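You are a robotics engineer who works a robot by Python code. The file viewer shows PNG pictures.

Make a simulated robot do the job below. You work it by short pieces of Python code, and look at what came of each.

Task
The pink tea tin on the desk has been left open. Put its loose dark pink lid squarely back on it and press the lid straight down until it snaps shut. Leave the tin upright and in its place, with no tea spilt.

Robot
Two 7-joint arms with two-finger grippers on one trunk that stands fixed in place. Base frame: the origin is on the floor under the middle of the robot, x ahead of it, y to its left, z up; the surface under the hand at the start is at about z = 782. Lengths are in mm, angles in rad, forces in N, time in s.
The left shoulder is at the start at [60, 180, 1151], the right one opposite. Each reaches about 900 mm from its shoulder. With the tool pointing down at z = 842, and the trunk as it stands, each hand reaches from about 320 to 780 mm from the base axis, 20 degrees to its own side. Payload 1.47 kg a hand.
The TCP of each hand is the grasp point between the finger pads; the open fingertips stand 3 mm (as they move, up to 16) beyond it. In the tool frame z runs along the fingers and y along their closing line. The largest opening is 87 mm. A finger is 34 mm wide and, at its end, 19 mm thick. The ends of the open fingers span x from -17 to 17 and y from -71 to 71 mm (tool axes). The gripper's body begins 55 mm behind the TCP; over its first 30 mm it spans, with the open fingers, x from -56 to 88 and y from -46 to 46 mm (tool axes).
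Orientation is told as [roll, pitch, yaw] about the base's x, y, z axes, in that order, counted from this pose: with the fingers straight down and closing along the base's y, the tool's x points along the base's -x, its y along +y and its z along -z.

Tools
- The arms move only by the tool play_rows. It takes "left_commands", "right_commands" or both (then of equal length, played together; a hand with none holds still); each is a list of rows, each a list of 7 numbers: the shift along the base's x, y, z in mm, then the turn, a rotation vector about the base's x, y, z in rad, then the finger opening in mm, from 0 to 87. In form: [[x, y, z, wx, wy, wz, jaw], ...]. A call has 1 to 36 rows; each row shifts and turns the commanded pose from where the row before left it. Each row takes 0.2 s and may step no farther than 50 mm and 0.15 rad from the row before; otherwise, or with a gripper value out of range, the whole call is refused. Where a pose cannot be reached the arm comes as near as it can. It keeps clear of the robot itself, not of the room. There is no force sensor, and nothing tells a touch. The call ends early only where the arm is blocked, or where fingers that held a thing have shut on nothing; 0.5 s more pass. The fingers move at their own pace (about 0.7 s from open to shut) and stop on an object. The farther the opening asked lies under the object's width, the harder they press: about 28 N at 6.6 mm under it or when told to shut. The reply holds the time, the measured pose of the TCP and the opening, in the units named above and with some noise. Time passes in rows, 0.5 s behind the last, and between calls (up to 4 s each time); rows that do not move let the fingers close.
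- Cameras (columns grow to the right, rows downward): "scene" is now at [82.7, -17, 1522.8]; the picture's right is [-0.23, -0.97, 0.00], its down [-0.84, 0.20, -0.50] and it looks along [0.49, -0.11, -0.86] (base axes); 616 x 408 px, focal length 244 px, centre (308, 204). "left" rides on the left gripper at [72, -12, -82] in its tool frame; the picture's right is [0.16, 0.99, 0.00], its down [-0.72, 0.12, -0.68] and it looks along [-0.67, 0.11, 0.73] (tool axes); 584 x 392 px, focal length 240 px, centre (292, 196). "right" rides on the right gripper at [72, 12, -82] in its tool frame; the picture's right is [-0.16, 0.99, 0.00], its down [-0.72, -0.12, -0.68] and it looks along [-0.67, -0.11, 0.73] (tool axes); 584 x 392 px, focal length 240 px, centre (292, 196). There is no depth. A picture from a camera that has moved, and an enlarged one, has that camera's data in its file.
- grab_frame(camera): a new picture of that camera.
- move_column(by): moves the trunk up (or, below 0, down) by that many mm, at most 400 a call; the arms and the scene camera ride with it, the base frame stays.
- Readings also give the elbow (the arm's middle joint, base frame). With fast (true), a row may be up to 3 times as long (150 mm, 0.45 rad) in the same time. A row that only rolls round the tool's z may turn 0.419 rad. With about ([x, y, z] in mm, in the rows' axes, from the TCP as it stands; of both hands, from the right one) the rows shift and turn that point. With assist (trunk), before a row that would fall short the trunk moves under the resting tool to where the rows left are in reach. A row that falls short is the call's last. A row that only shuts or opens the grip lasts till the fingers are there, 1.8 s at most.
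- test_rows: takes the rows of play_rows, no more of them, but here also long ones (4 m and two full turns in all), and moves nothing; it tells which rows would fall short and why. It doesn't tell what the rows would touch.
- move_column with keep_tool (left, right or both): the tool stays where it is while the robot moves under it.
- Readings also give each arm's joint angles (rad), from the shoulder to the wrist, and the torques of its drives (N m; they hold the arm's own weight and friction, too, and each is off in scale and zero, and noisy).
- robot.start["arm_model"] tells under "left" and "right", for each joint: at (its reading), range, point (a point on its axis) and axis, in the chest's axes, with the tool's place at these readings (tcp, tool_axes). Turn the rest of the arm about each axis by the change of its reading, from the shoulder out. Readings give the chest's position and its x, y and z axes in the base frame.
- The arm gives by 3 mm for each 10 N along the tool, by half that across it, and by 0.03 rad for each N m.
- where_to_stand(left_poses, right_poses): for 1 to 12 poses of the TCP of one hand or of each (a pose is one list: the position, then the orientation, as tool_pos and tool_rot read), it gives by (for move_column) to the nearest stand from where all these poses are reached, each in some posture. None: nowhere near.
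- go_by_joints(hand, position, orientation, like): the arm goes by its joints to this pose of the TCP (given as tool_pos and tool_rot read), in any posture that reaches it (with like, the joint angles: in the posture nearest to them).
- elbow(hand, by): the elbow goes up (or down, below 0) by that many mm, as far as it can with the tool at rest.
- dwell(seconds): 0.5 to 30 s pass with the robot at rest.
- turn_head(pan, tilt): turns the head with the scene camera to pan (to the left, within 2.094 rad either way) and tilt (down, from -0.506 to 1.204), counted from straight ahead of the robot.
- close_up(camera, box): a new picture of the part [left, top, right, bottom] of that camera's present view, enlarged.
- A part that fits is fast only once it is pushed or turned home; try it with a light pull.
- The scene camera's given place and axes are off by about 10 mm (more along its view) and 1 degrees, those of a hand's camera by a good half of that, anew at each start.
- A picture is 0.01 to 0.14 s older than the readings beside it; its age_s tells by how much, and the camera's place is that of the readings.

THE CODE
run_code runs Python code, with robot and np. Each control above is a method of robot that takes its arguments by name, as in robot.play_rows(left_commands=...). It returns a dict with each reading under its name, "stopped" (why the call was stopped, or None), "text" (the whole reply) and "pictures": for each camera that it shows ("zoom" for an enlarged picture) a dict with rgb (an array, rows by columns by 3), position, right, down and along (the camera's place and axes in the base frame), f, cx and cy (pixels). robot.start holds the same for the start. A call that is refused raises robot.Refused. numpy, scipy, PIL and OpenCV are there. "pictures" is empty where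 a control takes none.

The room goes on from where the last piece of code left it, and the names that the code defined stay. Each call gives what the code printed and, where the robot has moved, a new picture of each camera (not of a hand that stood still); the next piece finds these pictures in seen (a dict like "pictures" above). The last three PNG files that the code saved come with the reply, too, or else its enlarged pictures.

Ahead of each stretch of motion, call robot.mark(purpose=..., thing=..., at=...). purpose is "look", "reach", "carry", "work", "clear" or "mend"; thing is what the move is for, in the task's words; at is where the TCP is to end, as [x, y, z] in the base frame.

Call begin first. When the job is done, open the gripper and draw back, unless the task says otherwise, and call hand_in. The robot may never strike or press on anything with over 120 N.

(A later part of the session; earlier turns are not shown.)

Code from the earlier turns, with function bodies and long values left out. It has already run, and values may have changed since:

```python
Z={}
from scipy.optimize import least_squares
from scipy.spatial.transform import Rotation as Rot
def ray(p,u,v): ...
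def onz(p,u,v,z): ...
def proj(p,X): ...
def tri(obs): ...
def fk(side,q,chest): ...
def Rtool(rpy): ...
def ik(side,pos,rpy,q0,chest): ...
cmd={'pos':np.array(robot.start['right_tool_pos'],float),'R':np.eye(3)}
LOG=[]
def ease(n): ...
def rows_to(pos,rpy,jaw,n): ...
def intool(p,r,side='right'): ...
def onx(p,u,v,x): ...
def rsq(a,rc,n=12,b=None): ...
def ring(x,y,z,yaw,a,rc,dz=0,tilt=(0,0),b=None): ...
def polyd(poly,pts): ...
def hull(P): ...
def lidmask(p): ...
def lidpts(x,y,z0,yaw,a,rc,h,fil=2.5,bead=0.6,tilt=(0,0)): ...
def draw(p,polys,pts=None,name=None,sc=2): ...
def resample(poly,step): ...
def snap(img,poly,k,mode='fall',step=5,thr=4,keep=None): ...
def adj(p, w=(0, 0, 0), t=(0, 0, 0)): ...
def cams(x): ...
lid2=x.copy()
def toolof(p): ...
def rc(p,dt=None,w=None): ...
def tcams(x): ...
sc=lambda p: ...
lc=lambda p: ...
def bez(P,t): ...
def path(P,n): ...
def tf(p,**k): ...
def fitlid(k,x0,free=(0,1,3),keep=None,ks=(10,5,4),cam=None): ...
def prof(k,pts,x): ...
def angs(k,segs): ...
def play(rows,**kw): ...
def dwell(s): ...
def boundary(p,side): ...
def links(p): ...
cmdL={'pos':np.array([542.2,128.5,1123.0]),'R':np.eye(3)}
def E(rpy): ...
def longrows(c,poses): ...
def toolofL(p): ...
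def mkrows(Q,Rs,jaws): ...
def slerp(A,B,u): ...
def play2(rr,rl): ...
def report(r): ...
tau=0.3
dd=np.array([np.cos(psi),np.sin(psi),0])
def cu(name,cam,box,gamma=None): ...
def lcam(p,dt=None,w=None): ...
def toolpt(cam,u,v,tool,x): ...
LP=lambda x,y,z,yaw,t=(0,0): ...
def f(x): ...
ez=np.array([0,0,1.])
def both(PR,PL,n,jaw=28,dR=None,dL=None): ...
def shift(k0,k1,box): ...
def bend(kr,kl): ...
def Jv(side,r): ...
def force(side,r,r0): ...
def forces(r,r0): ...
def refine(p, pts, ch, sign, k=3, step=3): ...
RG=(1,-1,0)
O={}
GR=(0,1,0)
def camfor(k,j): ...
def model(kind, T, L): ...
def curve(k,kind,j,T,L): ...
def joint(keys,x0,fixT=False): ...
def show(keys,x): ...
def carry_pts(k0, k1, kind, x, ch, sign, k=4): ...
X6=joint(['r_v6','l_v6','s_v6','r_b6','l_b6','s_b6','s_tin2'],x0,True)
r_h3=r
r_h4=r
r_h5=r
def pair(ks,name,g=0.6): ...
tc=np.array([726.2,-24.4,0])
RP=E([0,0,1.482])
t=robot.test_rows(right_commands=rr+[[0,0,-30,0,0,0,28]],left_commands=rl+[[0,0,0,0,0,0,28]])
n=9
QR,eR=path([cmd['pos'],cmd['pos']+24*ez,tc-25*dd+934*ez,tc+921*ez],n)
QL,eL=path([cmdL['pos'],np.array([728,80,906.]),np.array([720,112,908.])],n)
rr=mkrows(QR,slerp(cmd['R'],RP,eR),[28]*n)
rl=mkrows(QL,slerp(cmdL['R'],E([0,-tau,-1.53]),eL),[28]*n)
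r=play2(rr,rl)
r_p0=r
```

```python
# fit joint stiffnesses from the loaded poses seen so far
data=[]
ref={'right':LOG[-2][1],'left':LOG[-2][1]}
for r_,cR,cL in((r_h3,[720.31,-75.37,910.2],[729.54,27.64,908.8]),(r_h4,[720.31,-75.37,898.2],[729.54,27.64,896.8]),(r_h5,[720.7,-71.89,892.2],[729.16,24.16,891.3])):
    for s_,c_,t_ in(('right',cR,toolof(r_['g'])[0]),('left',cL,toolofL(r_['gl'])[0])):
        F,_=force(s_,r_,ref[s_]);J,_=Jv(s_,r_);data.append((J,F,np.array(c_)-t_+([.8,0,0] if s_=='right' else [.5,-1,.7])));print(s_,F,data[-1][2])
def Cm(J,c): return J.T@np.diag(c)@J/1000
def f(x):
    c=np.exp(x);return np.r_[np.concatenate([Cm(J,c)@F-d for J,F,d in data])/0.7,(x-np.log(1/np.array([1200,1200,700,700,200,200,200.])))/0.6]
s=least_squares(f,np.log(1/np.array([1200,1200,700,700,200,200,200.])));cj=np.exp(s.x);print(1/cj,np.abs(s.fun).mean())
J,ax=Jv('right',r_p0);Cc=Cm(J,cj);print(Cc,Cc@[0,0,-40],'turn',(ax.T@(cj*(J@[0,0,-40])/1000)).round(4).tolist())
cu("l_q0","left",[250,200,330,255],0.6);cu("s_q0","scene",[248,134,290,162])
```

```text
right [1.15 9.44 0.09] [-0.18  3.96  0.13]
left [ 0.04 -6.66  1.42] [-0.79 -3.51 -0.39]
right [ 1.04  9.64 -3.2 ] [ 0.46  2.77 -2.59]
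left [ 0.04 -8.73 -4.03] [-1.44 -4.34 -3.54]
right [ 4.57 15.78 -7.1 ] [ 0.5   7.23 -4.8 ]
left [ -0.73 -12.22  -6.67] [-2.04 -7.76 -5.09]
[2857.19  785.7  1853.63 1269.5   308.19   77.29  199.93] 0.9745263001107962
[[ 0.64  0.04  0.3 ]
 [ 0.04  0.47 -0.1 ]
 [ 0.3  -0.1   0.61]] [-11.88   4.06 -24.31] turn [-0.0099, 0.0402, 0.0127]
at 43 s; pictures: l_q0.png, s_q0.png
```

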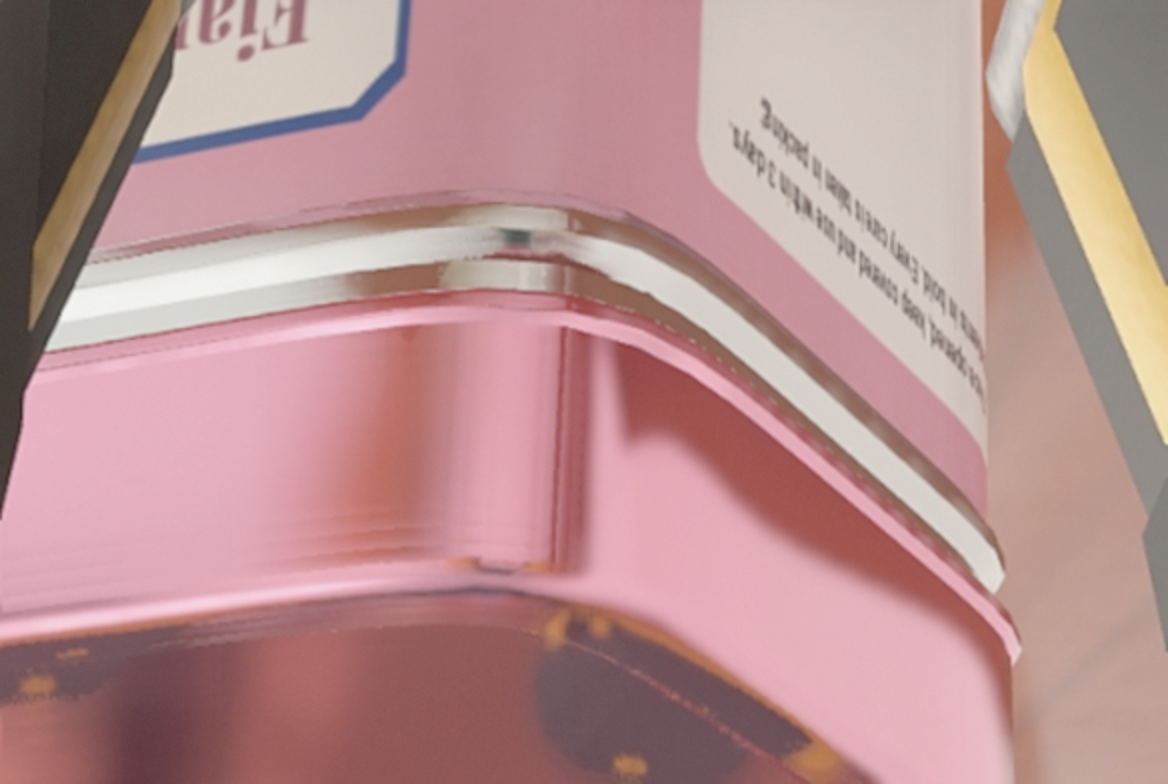

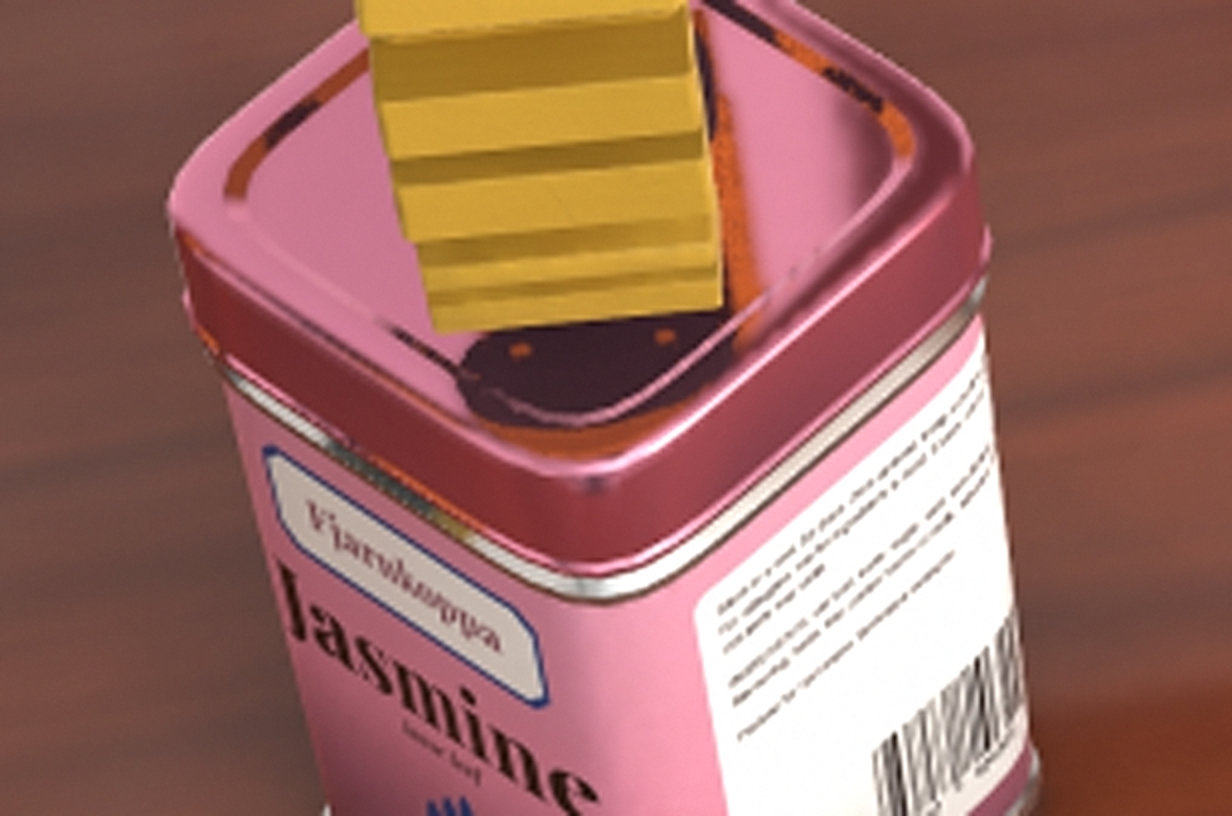

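```python
def playR(rr):
    rr=[[float(v) for v in q] for q in rr];r=robot.play_rows(right_commands=rr)
    for q in rr: cmd['pos']=cmd['pos']+q[:3];cmd['R']=Rot.from_rotvec(q[3:6]).as_matrix()@cmd['R']
    return report(r)
def check(tag):
    cu("l_q"+tag,"left",[250,200,330,255],0.6);cu("s_q"+tag,"scene",[248,134,290,162])
    f=lambda v:tuple(map(float,v))
    print('left cam px (0.11 mm/px): tin',f(shift('l_q0','l_q'+tag,(700,60,940,330))),f(shift('l_q0','l_q'+tag,(220,30,460,160))),'lid',f(shift('l_q0','l_q'+tag,(300,330,900,560))))
    print('scene px (0.4 mm/px): tin',f(shift('s_q0','s_q'+tag,(300,620,900,770))),'lid',f(shift('s_q0','s_q'+tag,(760,120,990,330))),f(shift('s_q0','s_q'+tag,(150,90,330,300))))
robot.mark(purpose="work",thing="dark pink lid",at=[726,-24,911])
r=playR([[-.3,0,-3,0,0,0,28],[-.3,0,-4,0,0,0,28],[-1,.3,-4,0,0,0,28],[-1,.3,-3.5,0,0,0,28],[-.7,.2,-2.5,0,0,0,28]]);r_p1=r
print('force',force('right',r,r_p0));check('1')
```

```text
t 44.3 stopped None chest [29.4, -0.0, 1150.6]
right cmd [722.9 -23.6 904. ] [0.0, 0.0, 1.482] cam [725.63 -24.92 913.19] read [724.4, -24.3, 912.4] [-0.011, -0.002, 1.479] w 29.6 
    tq [-6.34, -15.21, 2.5, -2.94, 0.48, 0.25, -0.08] q [-0.11, 1.389, 0.255, 0.698, -0.648, 1.197, -1.031]
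left cmd [720. 112. 908.] [-0.0, -0.3, -1.53] cam [718.91 110.42 910.28] read [719.7, 112.8, 909.4] [0.003, -0.3, -1.531] w 29.1 
    tq [-8.46, -23.49, 5.93, -3.51, 0.29, -0.2, 0.06] q [0.215, 1.262, 0.475, 0.927, -0.586, 1.051, -1.285]
force (array([ -1.35,   1.66, -15.46]), array([7.98]))
left cam px (0.11 mm/px): tin (4.2, -2.2, 0.97) (4.9, -1.7, 1.0) lid (4.7, -2.4, 0.99)
scene px (0.4 mm/px): tin (-0.1, 0.2, 1.0) lid (-0.3, 0.6, 0.95) (0.3, 0.6, 0.99)
at 44 s; pictures: scene, right, l_q1.png, s_q1.png
```

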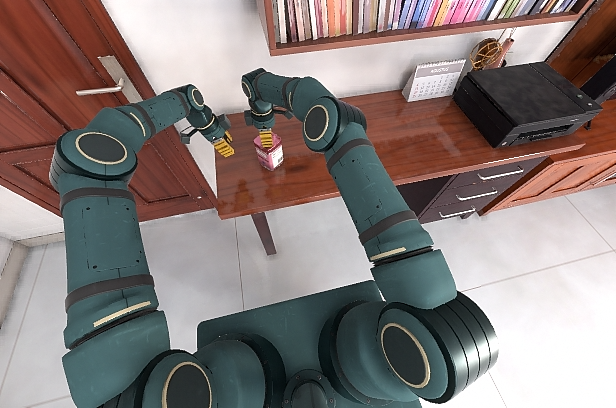

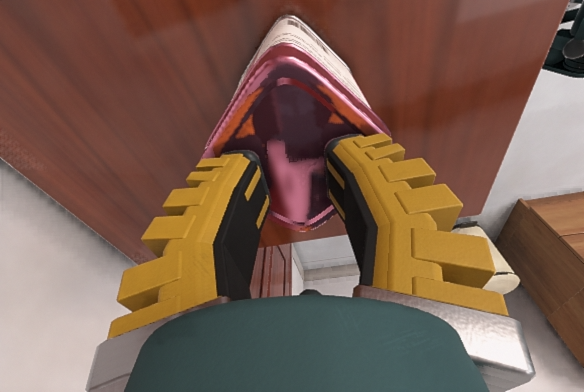

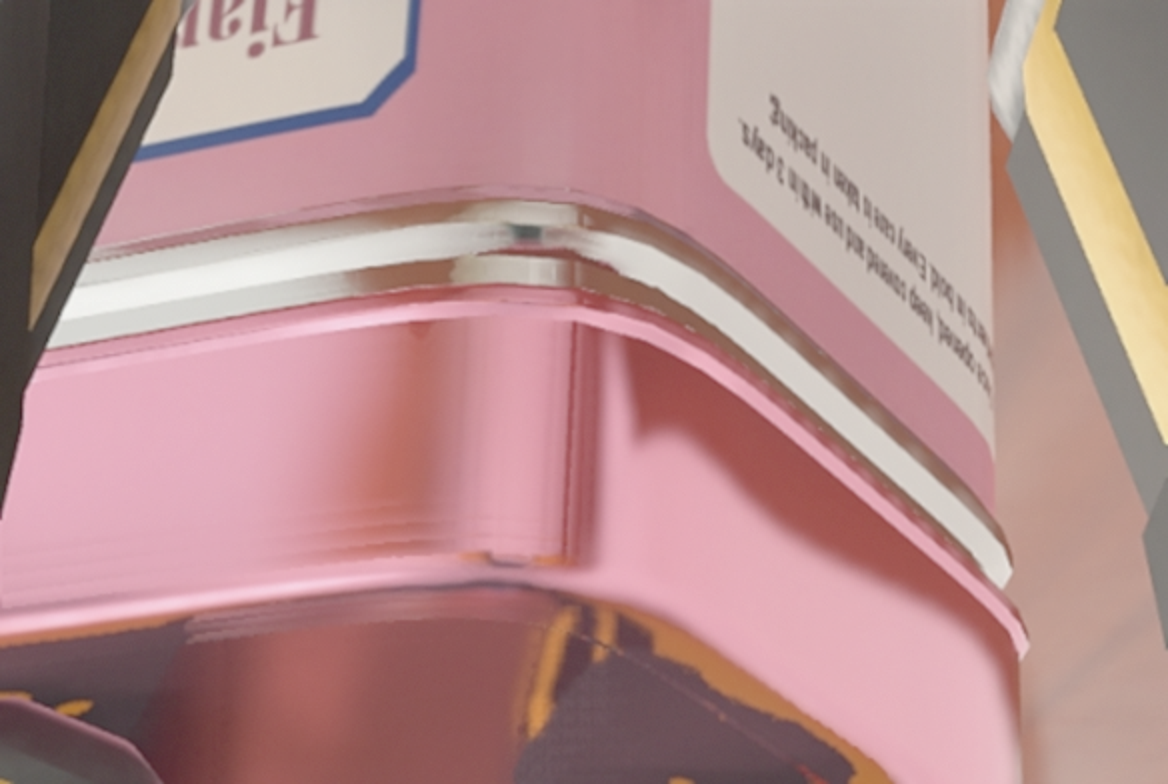

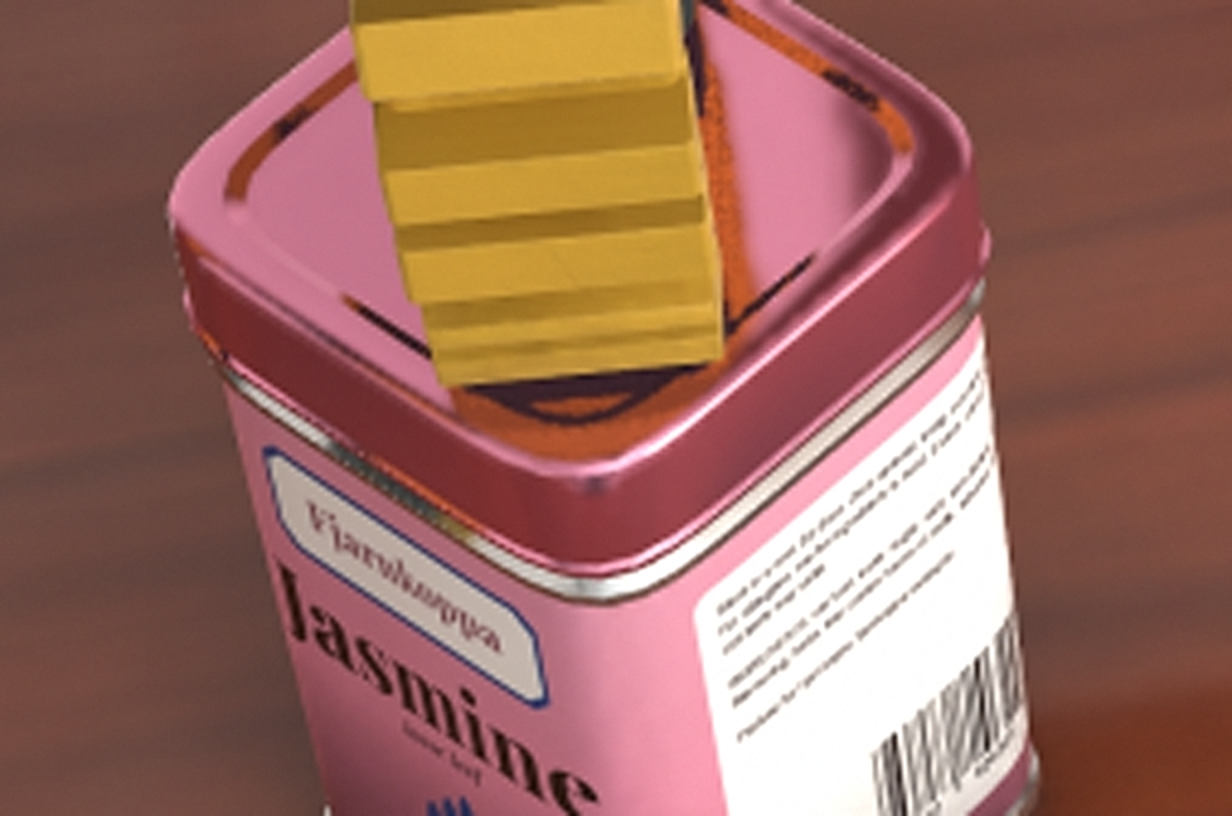

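```python
r=playR([[-2.6*k,-0.4*k,-17*k,0,0.028*k,0,28] for k in np.diff(ease(5))]);r_p2=r
print('force',force('right',r,r_p0));check('2')
```

```text
t 45.7 stopped None chest [27.2, -0.1, 1151.4]
right cmd [720.3 -24.  887. ] [0.028, 0.002, 1.482] cam [725.13 -24.68 911.37] read [725.0, -24.0, 911.6] [-0.003, -0.002, 1.479] w 31.8 
    tq [-0.09, 1.94, -1.16, 4.76, 0.57, 0.37, -0.09] q [-0.112, 1.41, 0.255, 0.66, -0.641, 1.218, -1.044]
left cmd [720. 112. 908.] [-0.0, -0.3, -1.53] cam [717.21 110.8  911.49] read [716.9, 112.6, 910.7] [0.005, -0.3, -1.532] w 29.1 
    tq [-8.03, -23.82, 6.08, -4.18, 0.41, -0.17, 0.13] q [0.215, 1.262, 0.475, 0.927, -0.586, 1.051, -1.285]
force (array([ -1.96,   2.59, -42.61]), array([14.05]))
left cam px (0.11 mm/px): tin (15.6, -11.4, 0.9) (18.3, -10.6, 0.99) lid (18.3, -11.6, 0.95)
scene px (0.4 mm/px): tin (-0.2, 0.2, 1.0) lid (-0.4, 0.7, 0.95) (0.4, 1.4, 0.99)
at 46 s; pictures: scene, l_q2.png, s_q2.png
```

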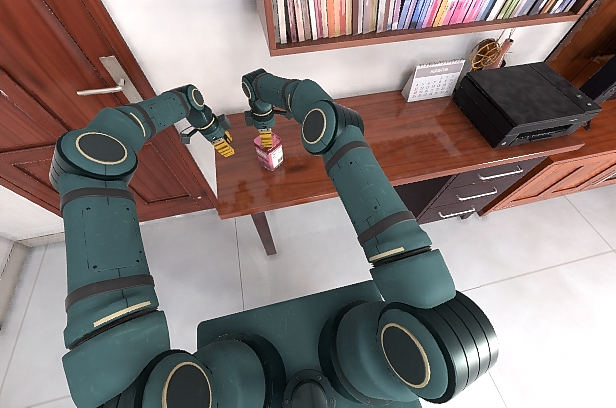

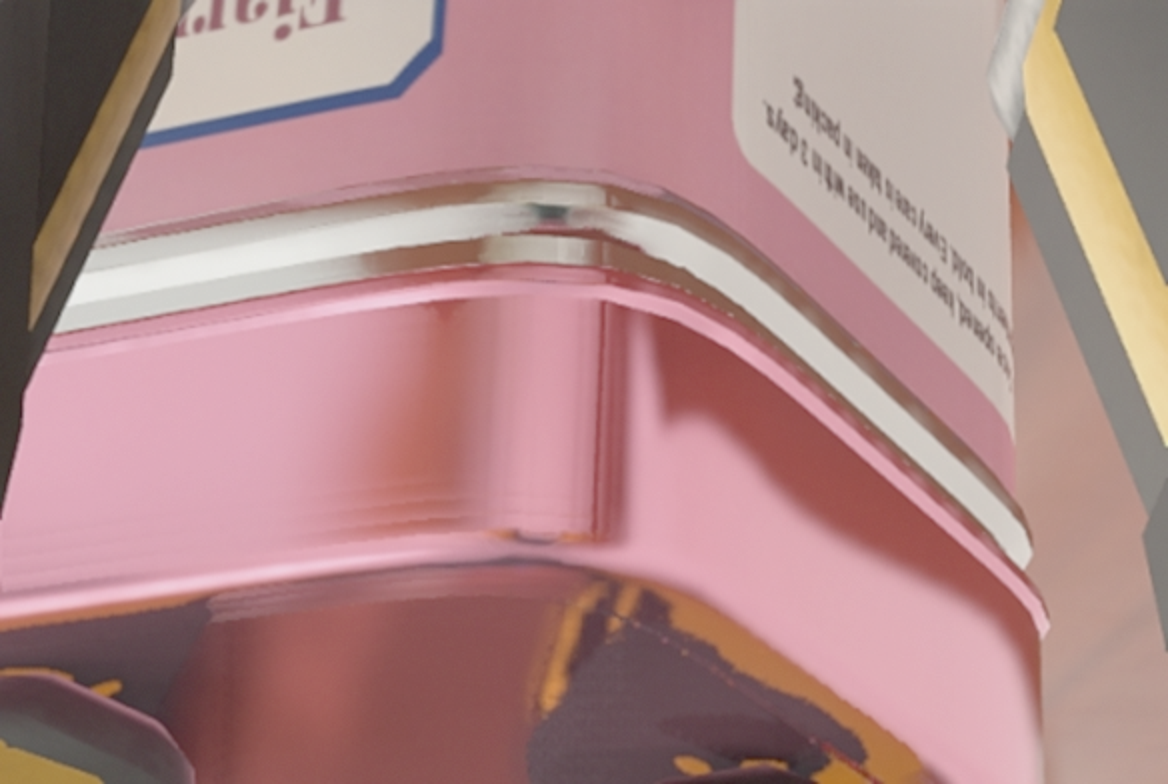

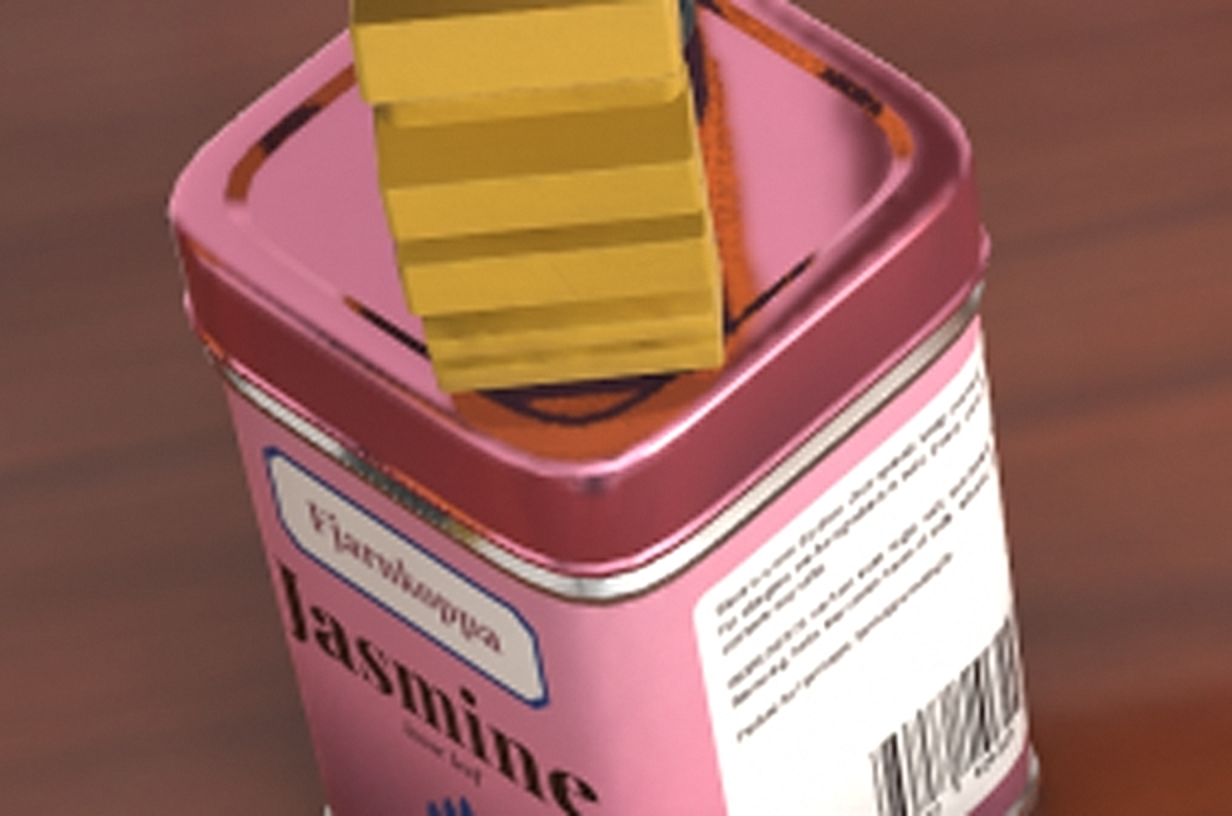

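```python
O['l_q2']=dict(neck=np.vstack([refine(Z['l_q2'],[(80,303),(200,278),(320,256)],GR,-1,k=2),refine(Z['l_q2'],[(370,251),(470,237)],GR,-1,k=2),refine(Z['l_q2'],[(660,254),(720,290),(800,361),(900,455),(1000,548)],GR,-1,k=2)]),
 lid=refine(Z['l_q2'],[(60,350),(200,316),(340,287),(480,265),(560,264),(620,271),(700,303),(780,365),(900,472),(1000,560)],RG,1,k=2))
T=X6[:10].copy();L=X6[10:20].copy()
def f(x):
    T_=T.copy();L_=L.copy();L_[:6]=[T[0]+x[6],T[1]+x[7],x[8],T[3],0,0]
    return np.r_[np.concatenate([polyd(curve('l_q2',k,x[:6],T_,L_),p)*0.5 for k,p in O['l_q2'].items()]),x[:6]/[1.5,1.5,1.5,.005,.005,.005],x[6:8]/0.3]
s=least_squares(f,np.r_[np.zeros(8),879],loss='soft_l1',x_scale='jac');print(s.x.round(3).tolist(),np.abs(s.fun).mean())
print('lid bottom below rim',T[2]-s.x[8],'lid top above rim',s.x[8]+lid2[6]-T[2],'gap to bead',s.x[8]-(T[2]-T[8]))
```

```text
[-0.666, 2.336, -0.848, 0.002, 0.002, -0.013, -0.383, -0.087, 878.886] 0.3843509745312601
lid bottom below rim 15.79159759515585 lid top above rim 2.074716066591918 gap to bead 2.378622197461027
at 46 s; pictures: none, as the robot has not moved
```

```python
gR=np.array([719.9,-75.4,897.5]);gL=np.array([729.9,27.6,896.8]);RRg=E([0,-tau,1.476]);RLg=E([0,-tau,-1.665])
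# unload the press, then round to the corner
up=np.array([725.5,-24.5,920.]);e=ease(3);Q0=cmd['pos']+np.outer(e,up-cmd['pos']);R0s=slerp(cmd['R'],RP,e)
n=9
Q1,e1=path([up,up+[0,-6,14],gR-22*dd+44*ez,gR-17*dd+12*ez,gR-12*dd],n)
QR=np.vstack([Q0,Q1[1:]]);RsR=np.concatenate([R0s,slerp(RP,RRg,e1/0.8)[1:]])
QL,eL=path([cmdL['pos'],gL+40*dd,gL+12*dd],n-1);QL=np.vstack([[QL[0]]*4,QL]);eL=np.r_[0,0,0,0,eL]
RsL=slerp(cmdL['R'],RLg,eL)
for a_,b_,A_,B_ in zip(QR,QL,RsR,RsL): print(a_,((a_-tc)@dd).round(1),((b_-tc)@dd).round(1),'inner tip',((a_+A_@[-14,0,13]-tc)@dd).round(1),(a_+A_@[-14,0,15])[2].round(1),'boxes',((b_+B_@[-56,0,-55]-a_-A_@[-56,0,-55])@dd).round(1))
rr=mkrows(QR,RsR,[28]*12);rl=mkrows(QL,RsL,[28]*12)
print(robot.test_rows(right_commands=rr,left_commands=rl)['text'])
```

```text
[720.3 -24.  887. ] -0.3 134.9 inner tip -14.2 902.0 boxes 228.1
[721.84 -24.15 896.78] -0.2 134.9 inner tip -14.2 911.8 boxes 228.0
[723.96 -24.35 910.22] -0.2 134.9 inner tip -14.2 925.2 boxes 227.9
[725.5 -24.5 920. ] -0.2 134.9 inner tip -14.2 935.0 boxes 227.8
[725.4  -26.33 922.48] -2.0 134.9 inner tip -16.2 937.3 boxes 229.0
[724.75 -33.44 926.67] -9.1 132.0 inner tip -23.7 941.0 boxes 231.3
[723.51 -45.01 929.74] -20.8 124.4 inner tip -36.0 943.3 boxes 232.5
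[721.92 -59.16 930.5 ] -35.0 113.5 inner tip -50.9 943.1 boxes 232.3
[720.22 -73.78 927.68] -49.7 100.6 inner tip -66.2 939.3 boxes 230.2
[718.84 -85.39 919.76] -61.4 87.5 inner tip -78.5 930.3 boxes 224.9
[718.34 -89.45 908.64] -65.5 75.7 inner tip -82.7 918.8 boxes 215.7
[718.45 -88.36 900.43] -64.4 67.3 inner tip -81.6 910.6 boxes 206.2
[718.57 -87.33 897.5 ] -63.4 64.1 inner tip -80.6 907.7 boxes 202.0
every row is in reach
at 46 s; pictures: scene
```

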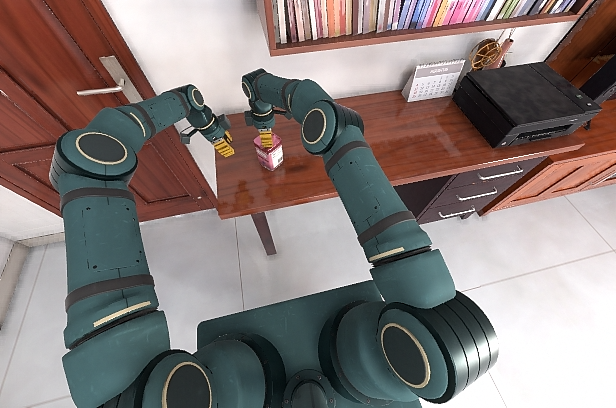

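```python
robot.mark(purpose="reach",thing="dark pink lid, for a light pull",at=[720,-79,898])
k=np.diff(ease(4))
rr+=[[*map(float,12*dd*v),0,0,0,28] for v in k];rl+=[[*map(float,-12*dd*v),0,0,0,28] for v in k]
r=play2(rr,rl);r_c=r
for s_,r0_ in(('right',ref['right']),('left',ref['left'])): print(s_,force(s_,r,r0_)[0])
cu("r_w0","right",[255,140,345,200],0.7);cu("l_w0","left",[245,145,335,205],0.5);cu("s_w0b","scene",[250,150,292,178])
cu("r_u0","right",[190,30,410,280],0.7);cu("l_u0","left",[185,30,405,280],0.5);cu("s_u0","scene",[232,112,302,176])
print('tin',shift('s_v6','s_u0',(500,560,800,740)))
```

```text
t 47.1 stopped stopped in row 5 (right hand): the held thing left the tool; the commanded pose is now the measured one chest [29.2, 0.4, 1151.3]
right cmd [719.9 -75.4 897.5] [0.0, -0.3, 1.476] cam [724.92 -31.51 926.54] read [724.7, -31.1, 927.8] [-0.004, -0.044, 1.483] w 29.6 
    tq [-8.92, -25.48, 4.39, -6.88, 0.04, 0.05, -0.18] q [-0.084, 1.339, 0.271, 0.749, -0.621, 1.183, -1.052]
left cmd [729.9  27.6 896.8] [0.0, -0.3, -1.665] cam [721.34 109.03 909.35] read [721.3, 108.9, 908.4] [0.004, -0.3, -1.532] w 29.1 
    tq [-7.61, -23.98, 5.23, -3.65, 0.3, -0.21, 0.15] q [0.209, 1.267, 0.475, 0.92, -0.585, 1.052, -1.283]
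right [ 0.52 -1.56  0.34]
left [0.1  1.08 0.22]
tin (np.float64(-0.4), np.float64(0.9), 0.97)
at 47 s; pictures: scene, right, left, r_u0.png, l_u0.png, s_u0.png
```

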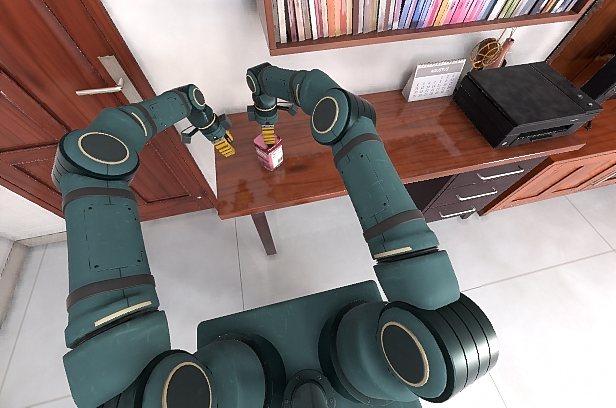

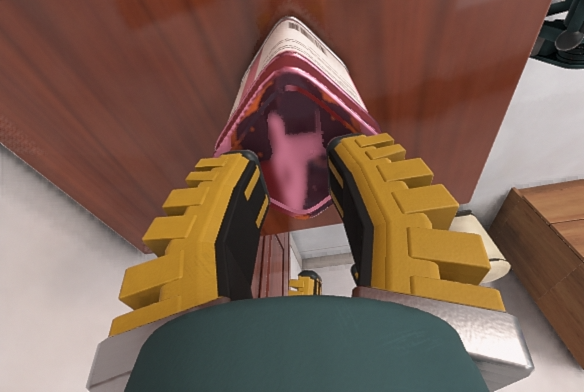

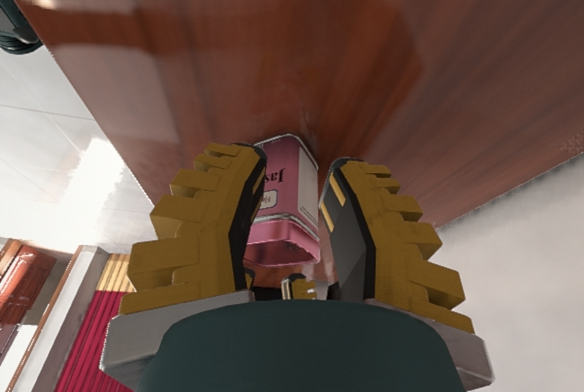

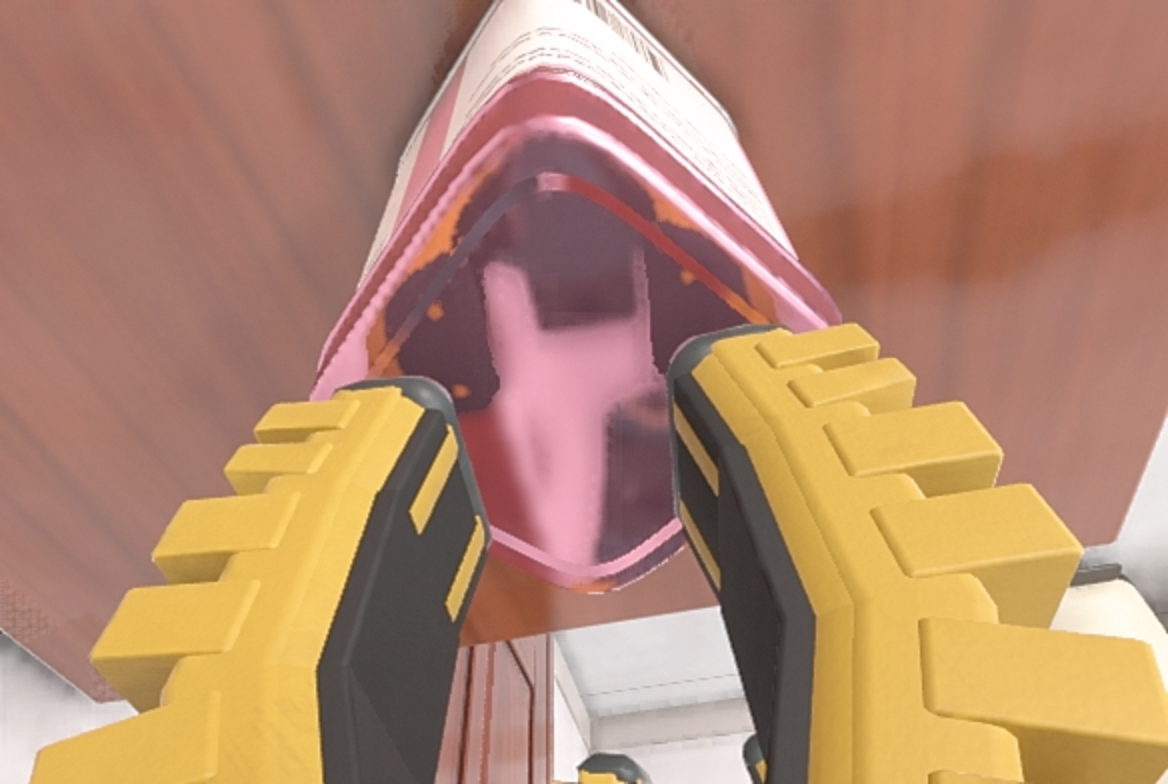

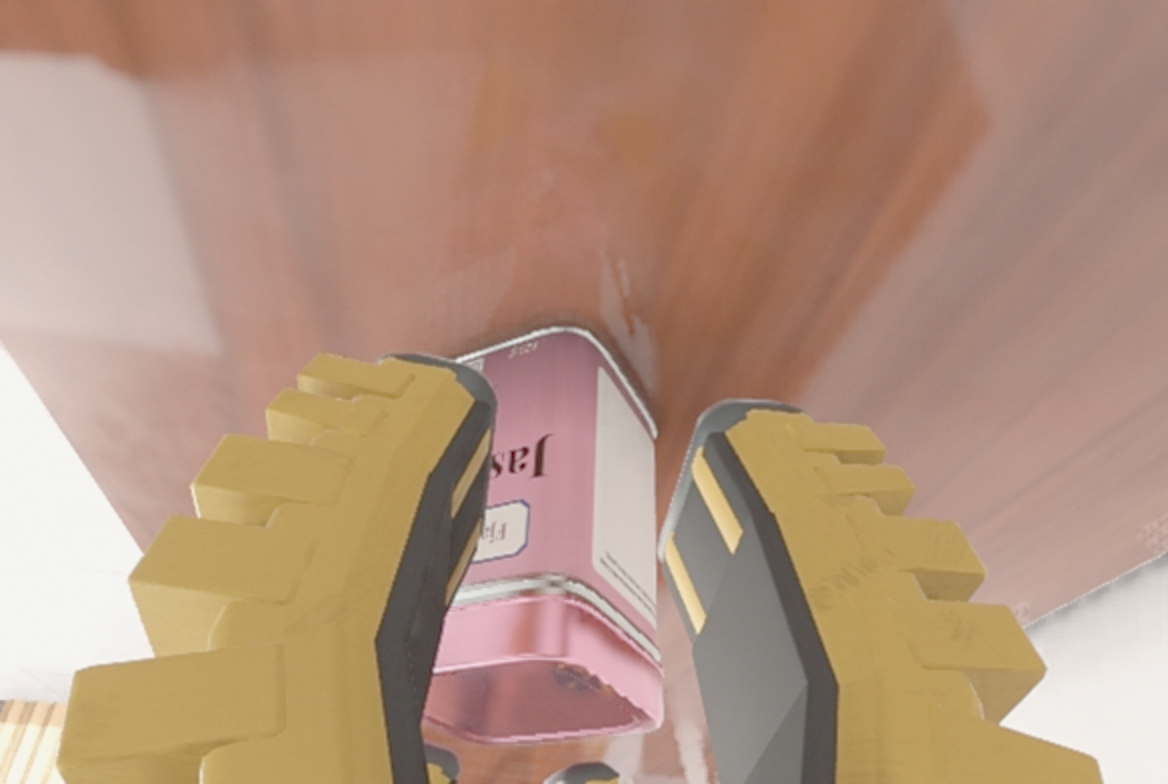

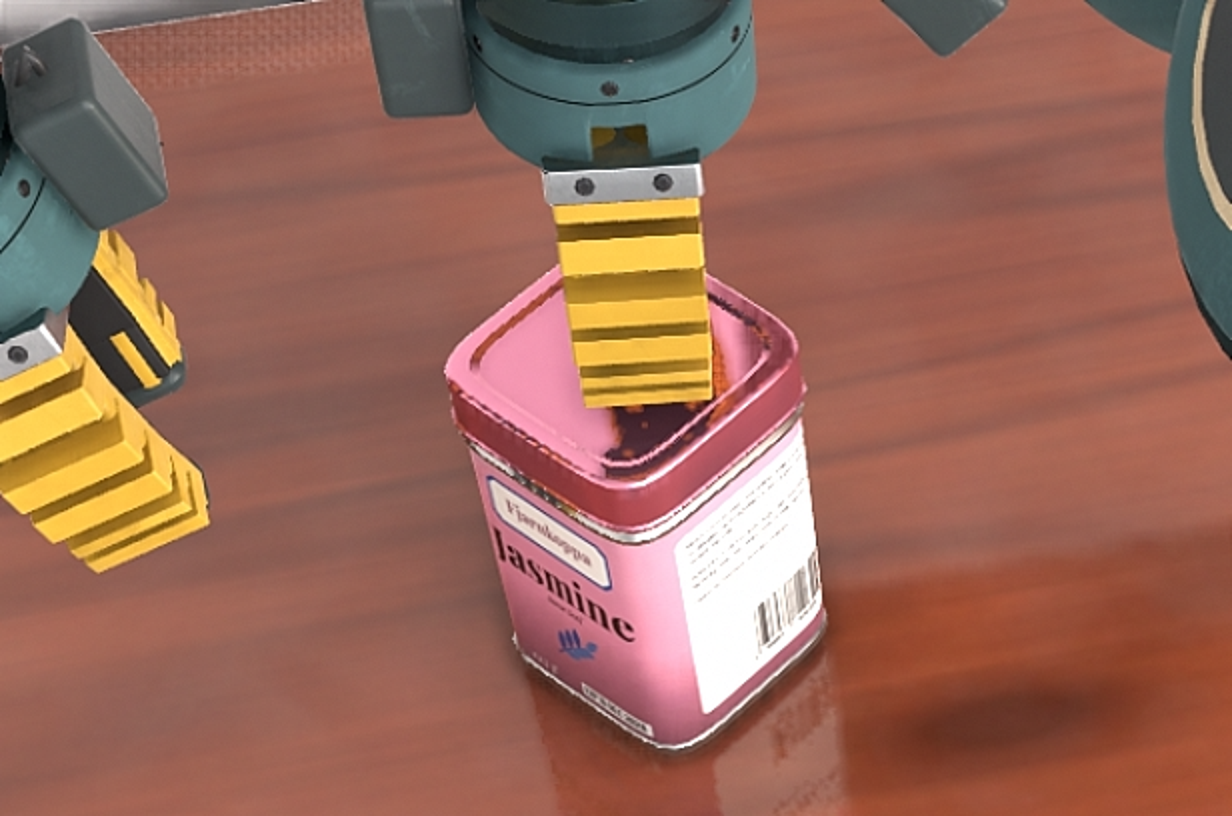

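```python
n=8
QR,e1=path([cmd['pos'],cmd['pos']+[-1,-12,4],gR-22*dd+42*ez,gR-17*dd+12*ez,gR-12*dd],n)
QL,eL=path([cmdL['pos'],gL+40*dd,gL+12*dd],n)
rr=mkrows(QR,slerp(cmd['R'],RRg,e1/0.8),[28]*n);rl=mkrows(QL,slerp(cmdL['R'],RLg,eL),[28]*n)
rr+=[[*map(float,12*dd*v),0,0,0,28] for v in k];rl+=[[*map(float,-12*dd*v),0,0,0,28] for v in k]
r=play2(rr,rl);r_c=r
for s_,r0_ in(('right',ref['right']),('left',ref['left'])): print(s_,force(s_,r,r0_)[0])
cu("r_w0","right",[255,140,345,200],0.7);cu("l_w0","left",[245,145,335,205],0.5);cu("s_w0b","scene",[250,150,292,178])
cu("r_u0","right",[190,30,410,280],0.7);cu("l_u0","left",[185,30,405,280],0.5);cu("s_u0","scene",[232,112,302,176])
print('tin',shift('s_v6','s_u0',(500,560,800,740)))
```

```text
t 50.4 stopped None chest [29.4, 0.6, 1151.3]
right cmd [719.9 -75.4 897.5] [0.0, -0.3, 1.476] cam [720.8  -80.05 897.78] read [719.8, -81.3, 897.8] [0.006, -0.298, 1.475] w 31.0 
    tq [-13.36, -23.86, 8.92, -5.72, 1.41, -1.23, 0.02] q [0.14, 1.283, 0.393, 0.92, -0.515, 1.0, -1.216]
left cmd [729.9  27.6 896.8] [0.0, -0.3, -1.665] cam [731.36  30.94 895.66] read [732.4, 33.5, 896.0] [0.002, -0.294, -1.655] w 29.8 
    tq [-13.85, -21.52, 7.77, -0.64, 1.91, 0.27, -0.11] q [0.059, 1.426, 0.482, 0.675, -0.586, 1.155, -1.36]
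right [ 4.33  8.21 -0.6 ]
left [-4.68 -6.72  1.37]
tin (np.float64(-2.3), np.float64(-0.3), 0.92)
at 50 s; pictures: scene, right, left, r_u0.png, l_u0.png, s_u0.png
```

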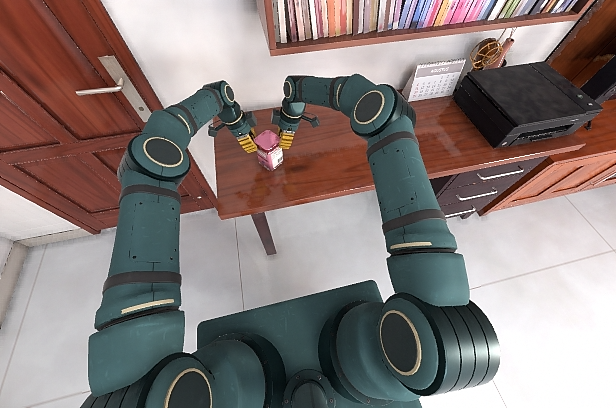

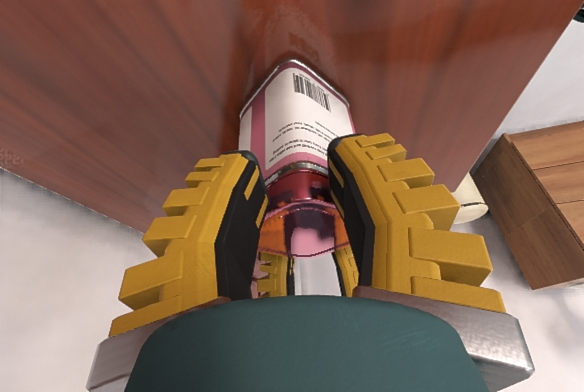

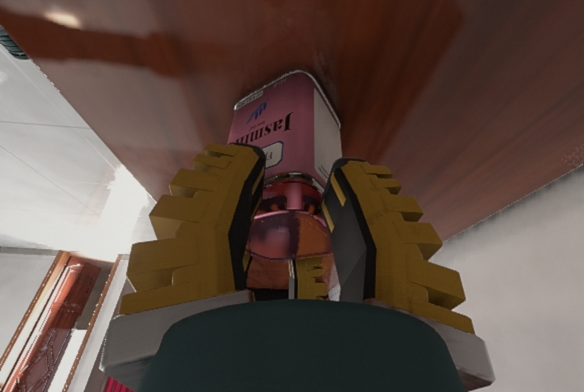

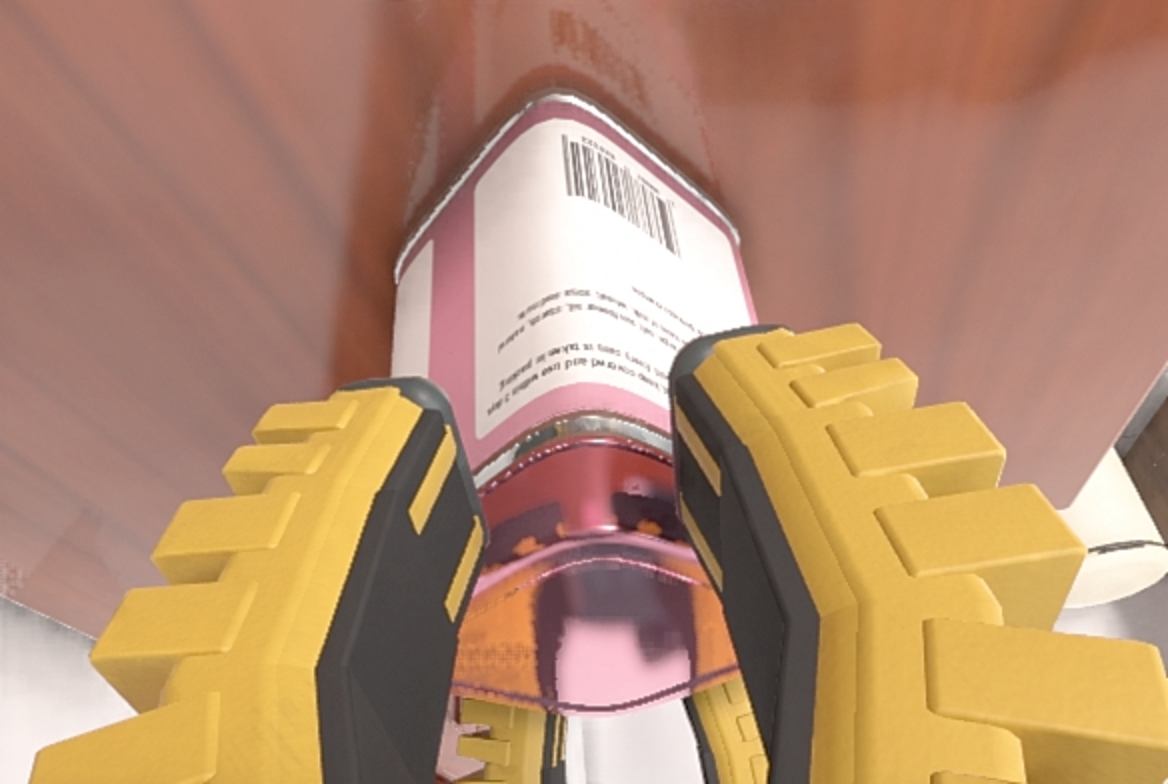

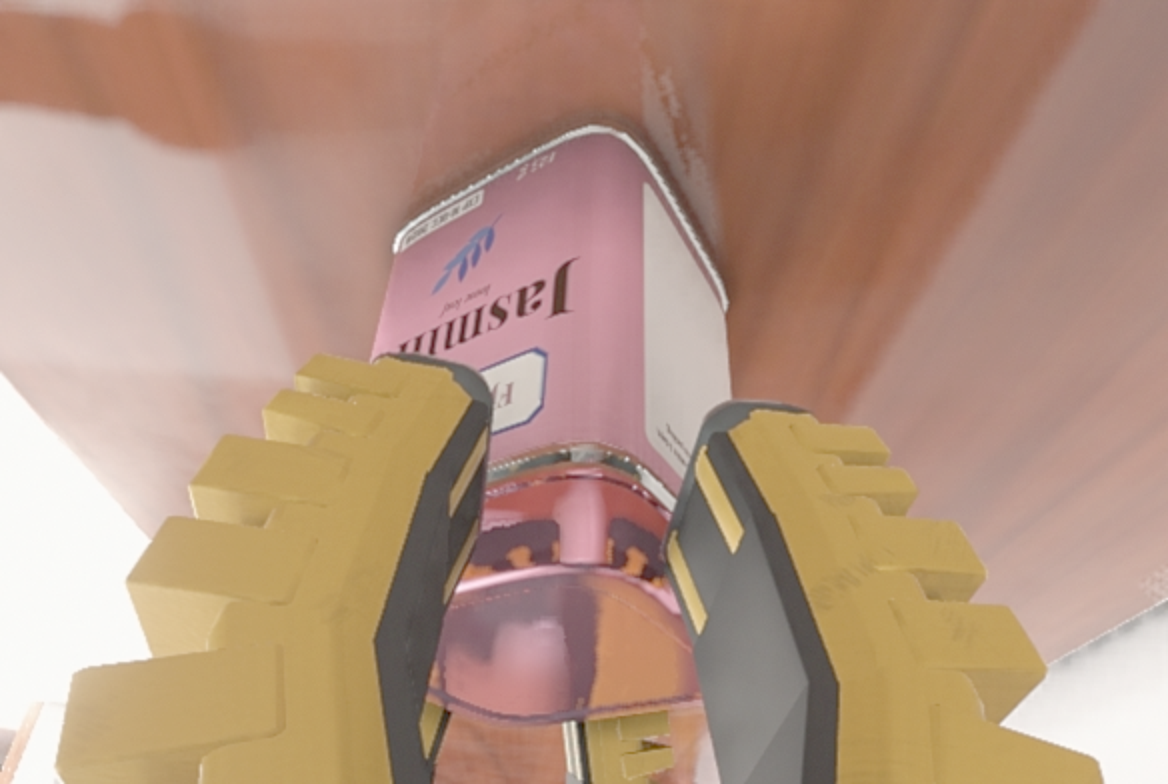

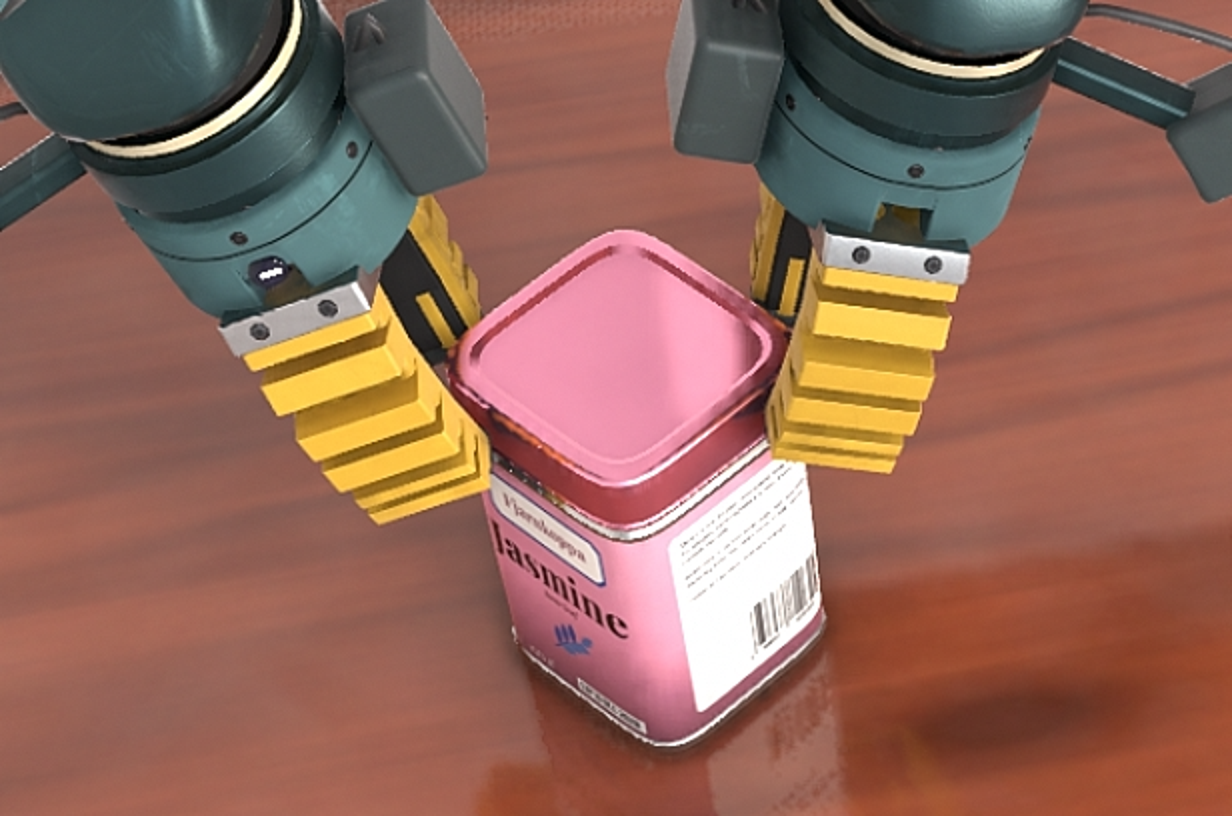

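```python
robot.mark(purpose="work",thing="dark pink lid, light pull",at=[720,-79,902])
r=play2(*both([5*ez],[5*ez],3));r_u=r
for s_ in('right','left'): print(s_,force(s_,r,r_c)[0])
cu("r_w1","right",[255,140,345,200],0.7);cu("l_w1","left",[245,145,335,205],0.5);cu("s_w1b","scene",[250,150,292,178]);cu("s_u1","scene",[232,112,302,176])
print('scene px (1.5 px/mm): tin',shift('s_u0','s_u1',(500,560,800,740)),'lid',shift('s_u0','s_u1',(520,240,720,470)))
pair([['r_w0','r_w1'],['l_w0','l_w1'],['s_w0b','s_w1b']],'pair.png')
```

```text
t 51.4 stopped None chest [29.6, 0.5, 1151.2]
right cmd [719.9 -75.4 902.5] [0.0, -0.3, 1.476] cam [720.38 -79.93 900.35] read [719.4, -80.1, 900.3] [0.006, -0.297, 1.475] w 30.3 
    tq [-14.39, -25.22, 10.09, -6.31, 1.66, -1.34, 0.02] q [0.138, 1.274, 0.391, 0.929, -0.515, 1.002, -1.213]
left cmd [729.9  27.6 901.8] [0.0, -0.3, -1.665] cam [732.16  31.03 900.48] read [730.6, 32.4, 901.7] [0.0, -0.294, -1.655] w 29.8 
    tq [-14.12, -21.78, 8.37, -0.46, 2.02, 0.26, -0.13] q [0.058, 1.417, 0.482, 0.684, -0.586, 1.159, -1.354]
right [0.09 0.73 2.84]
left [-0.18 -0.54  0.63]
scene px (1.5 px/mm): tin (np.float64(-0.8), np.float64(-4.1), 0.98) lid (np.float64(0.4), np.float64(-4.6), 0.92)
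at 51 s; pictures: scene, right, left, s_w1b.png, s_u1.png, pair.png
```

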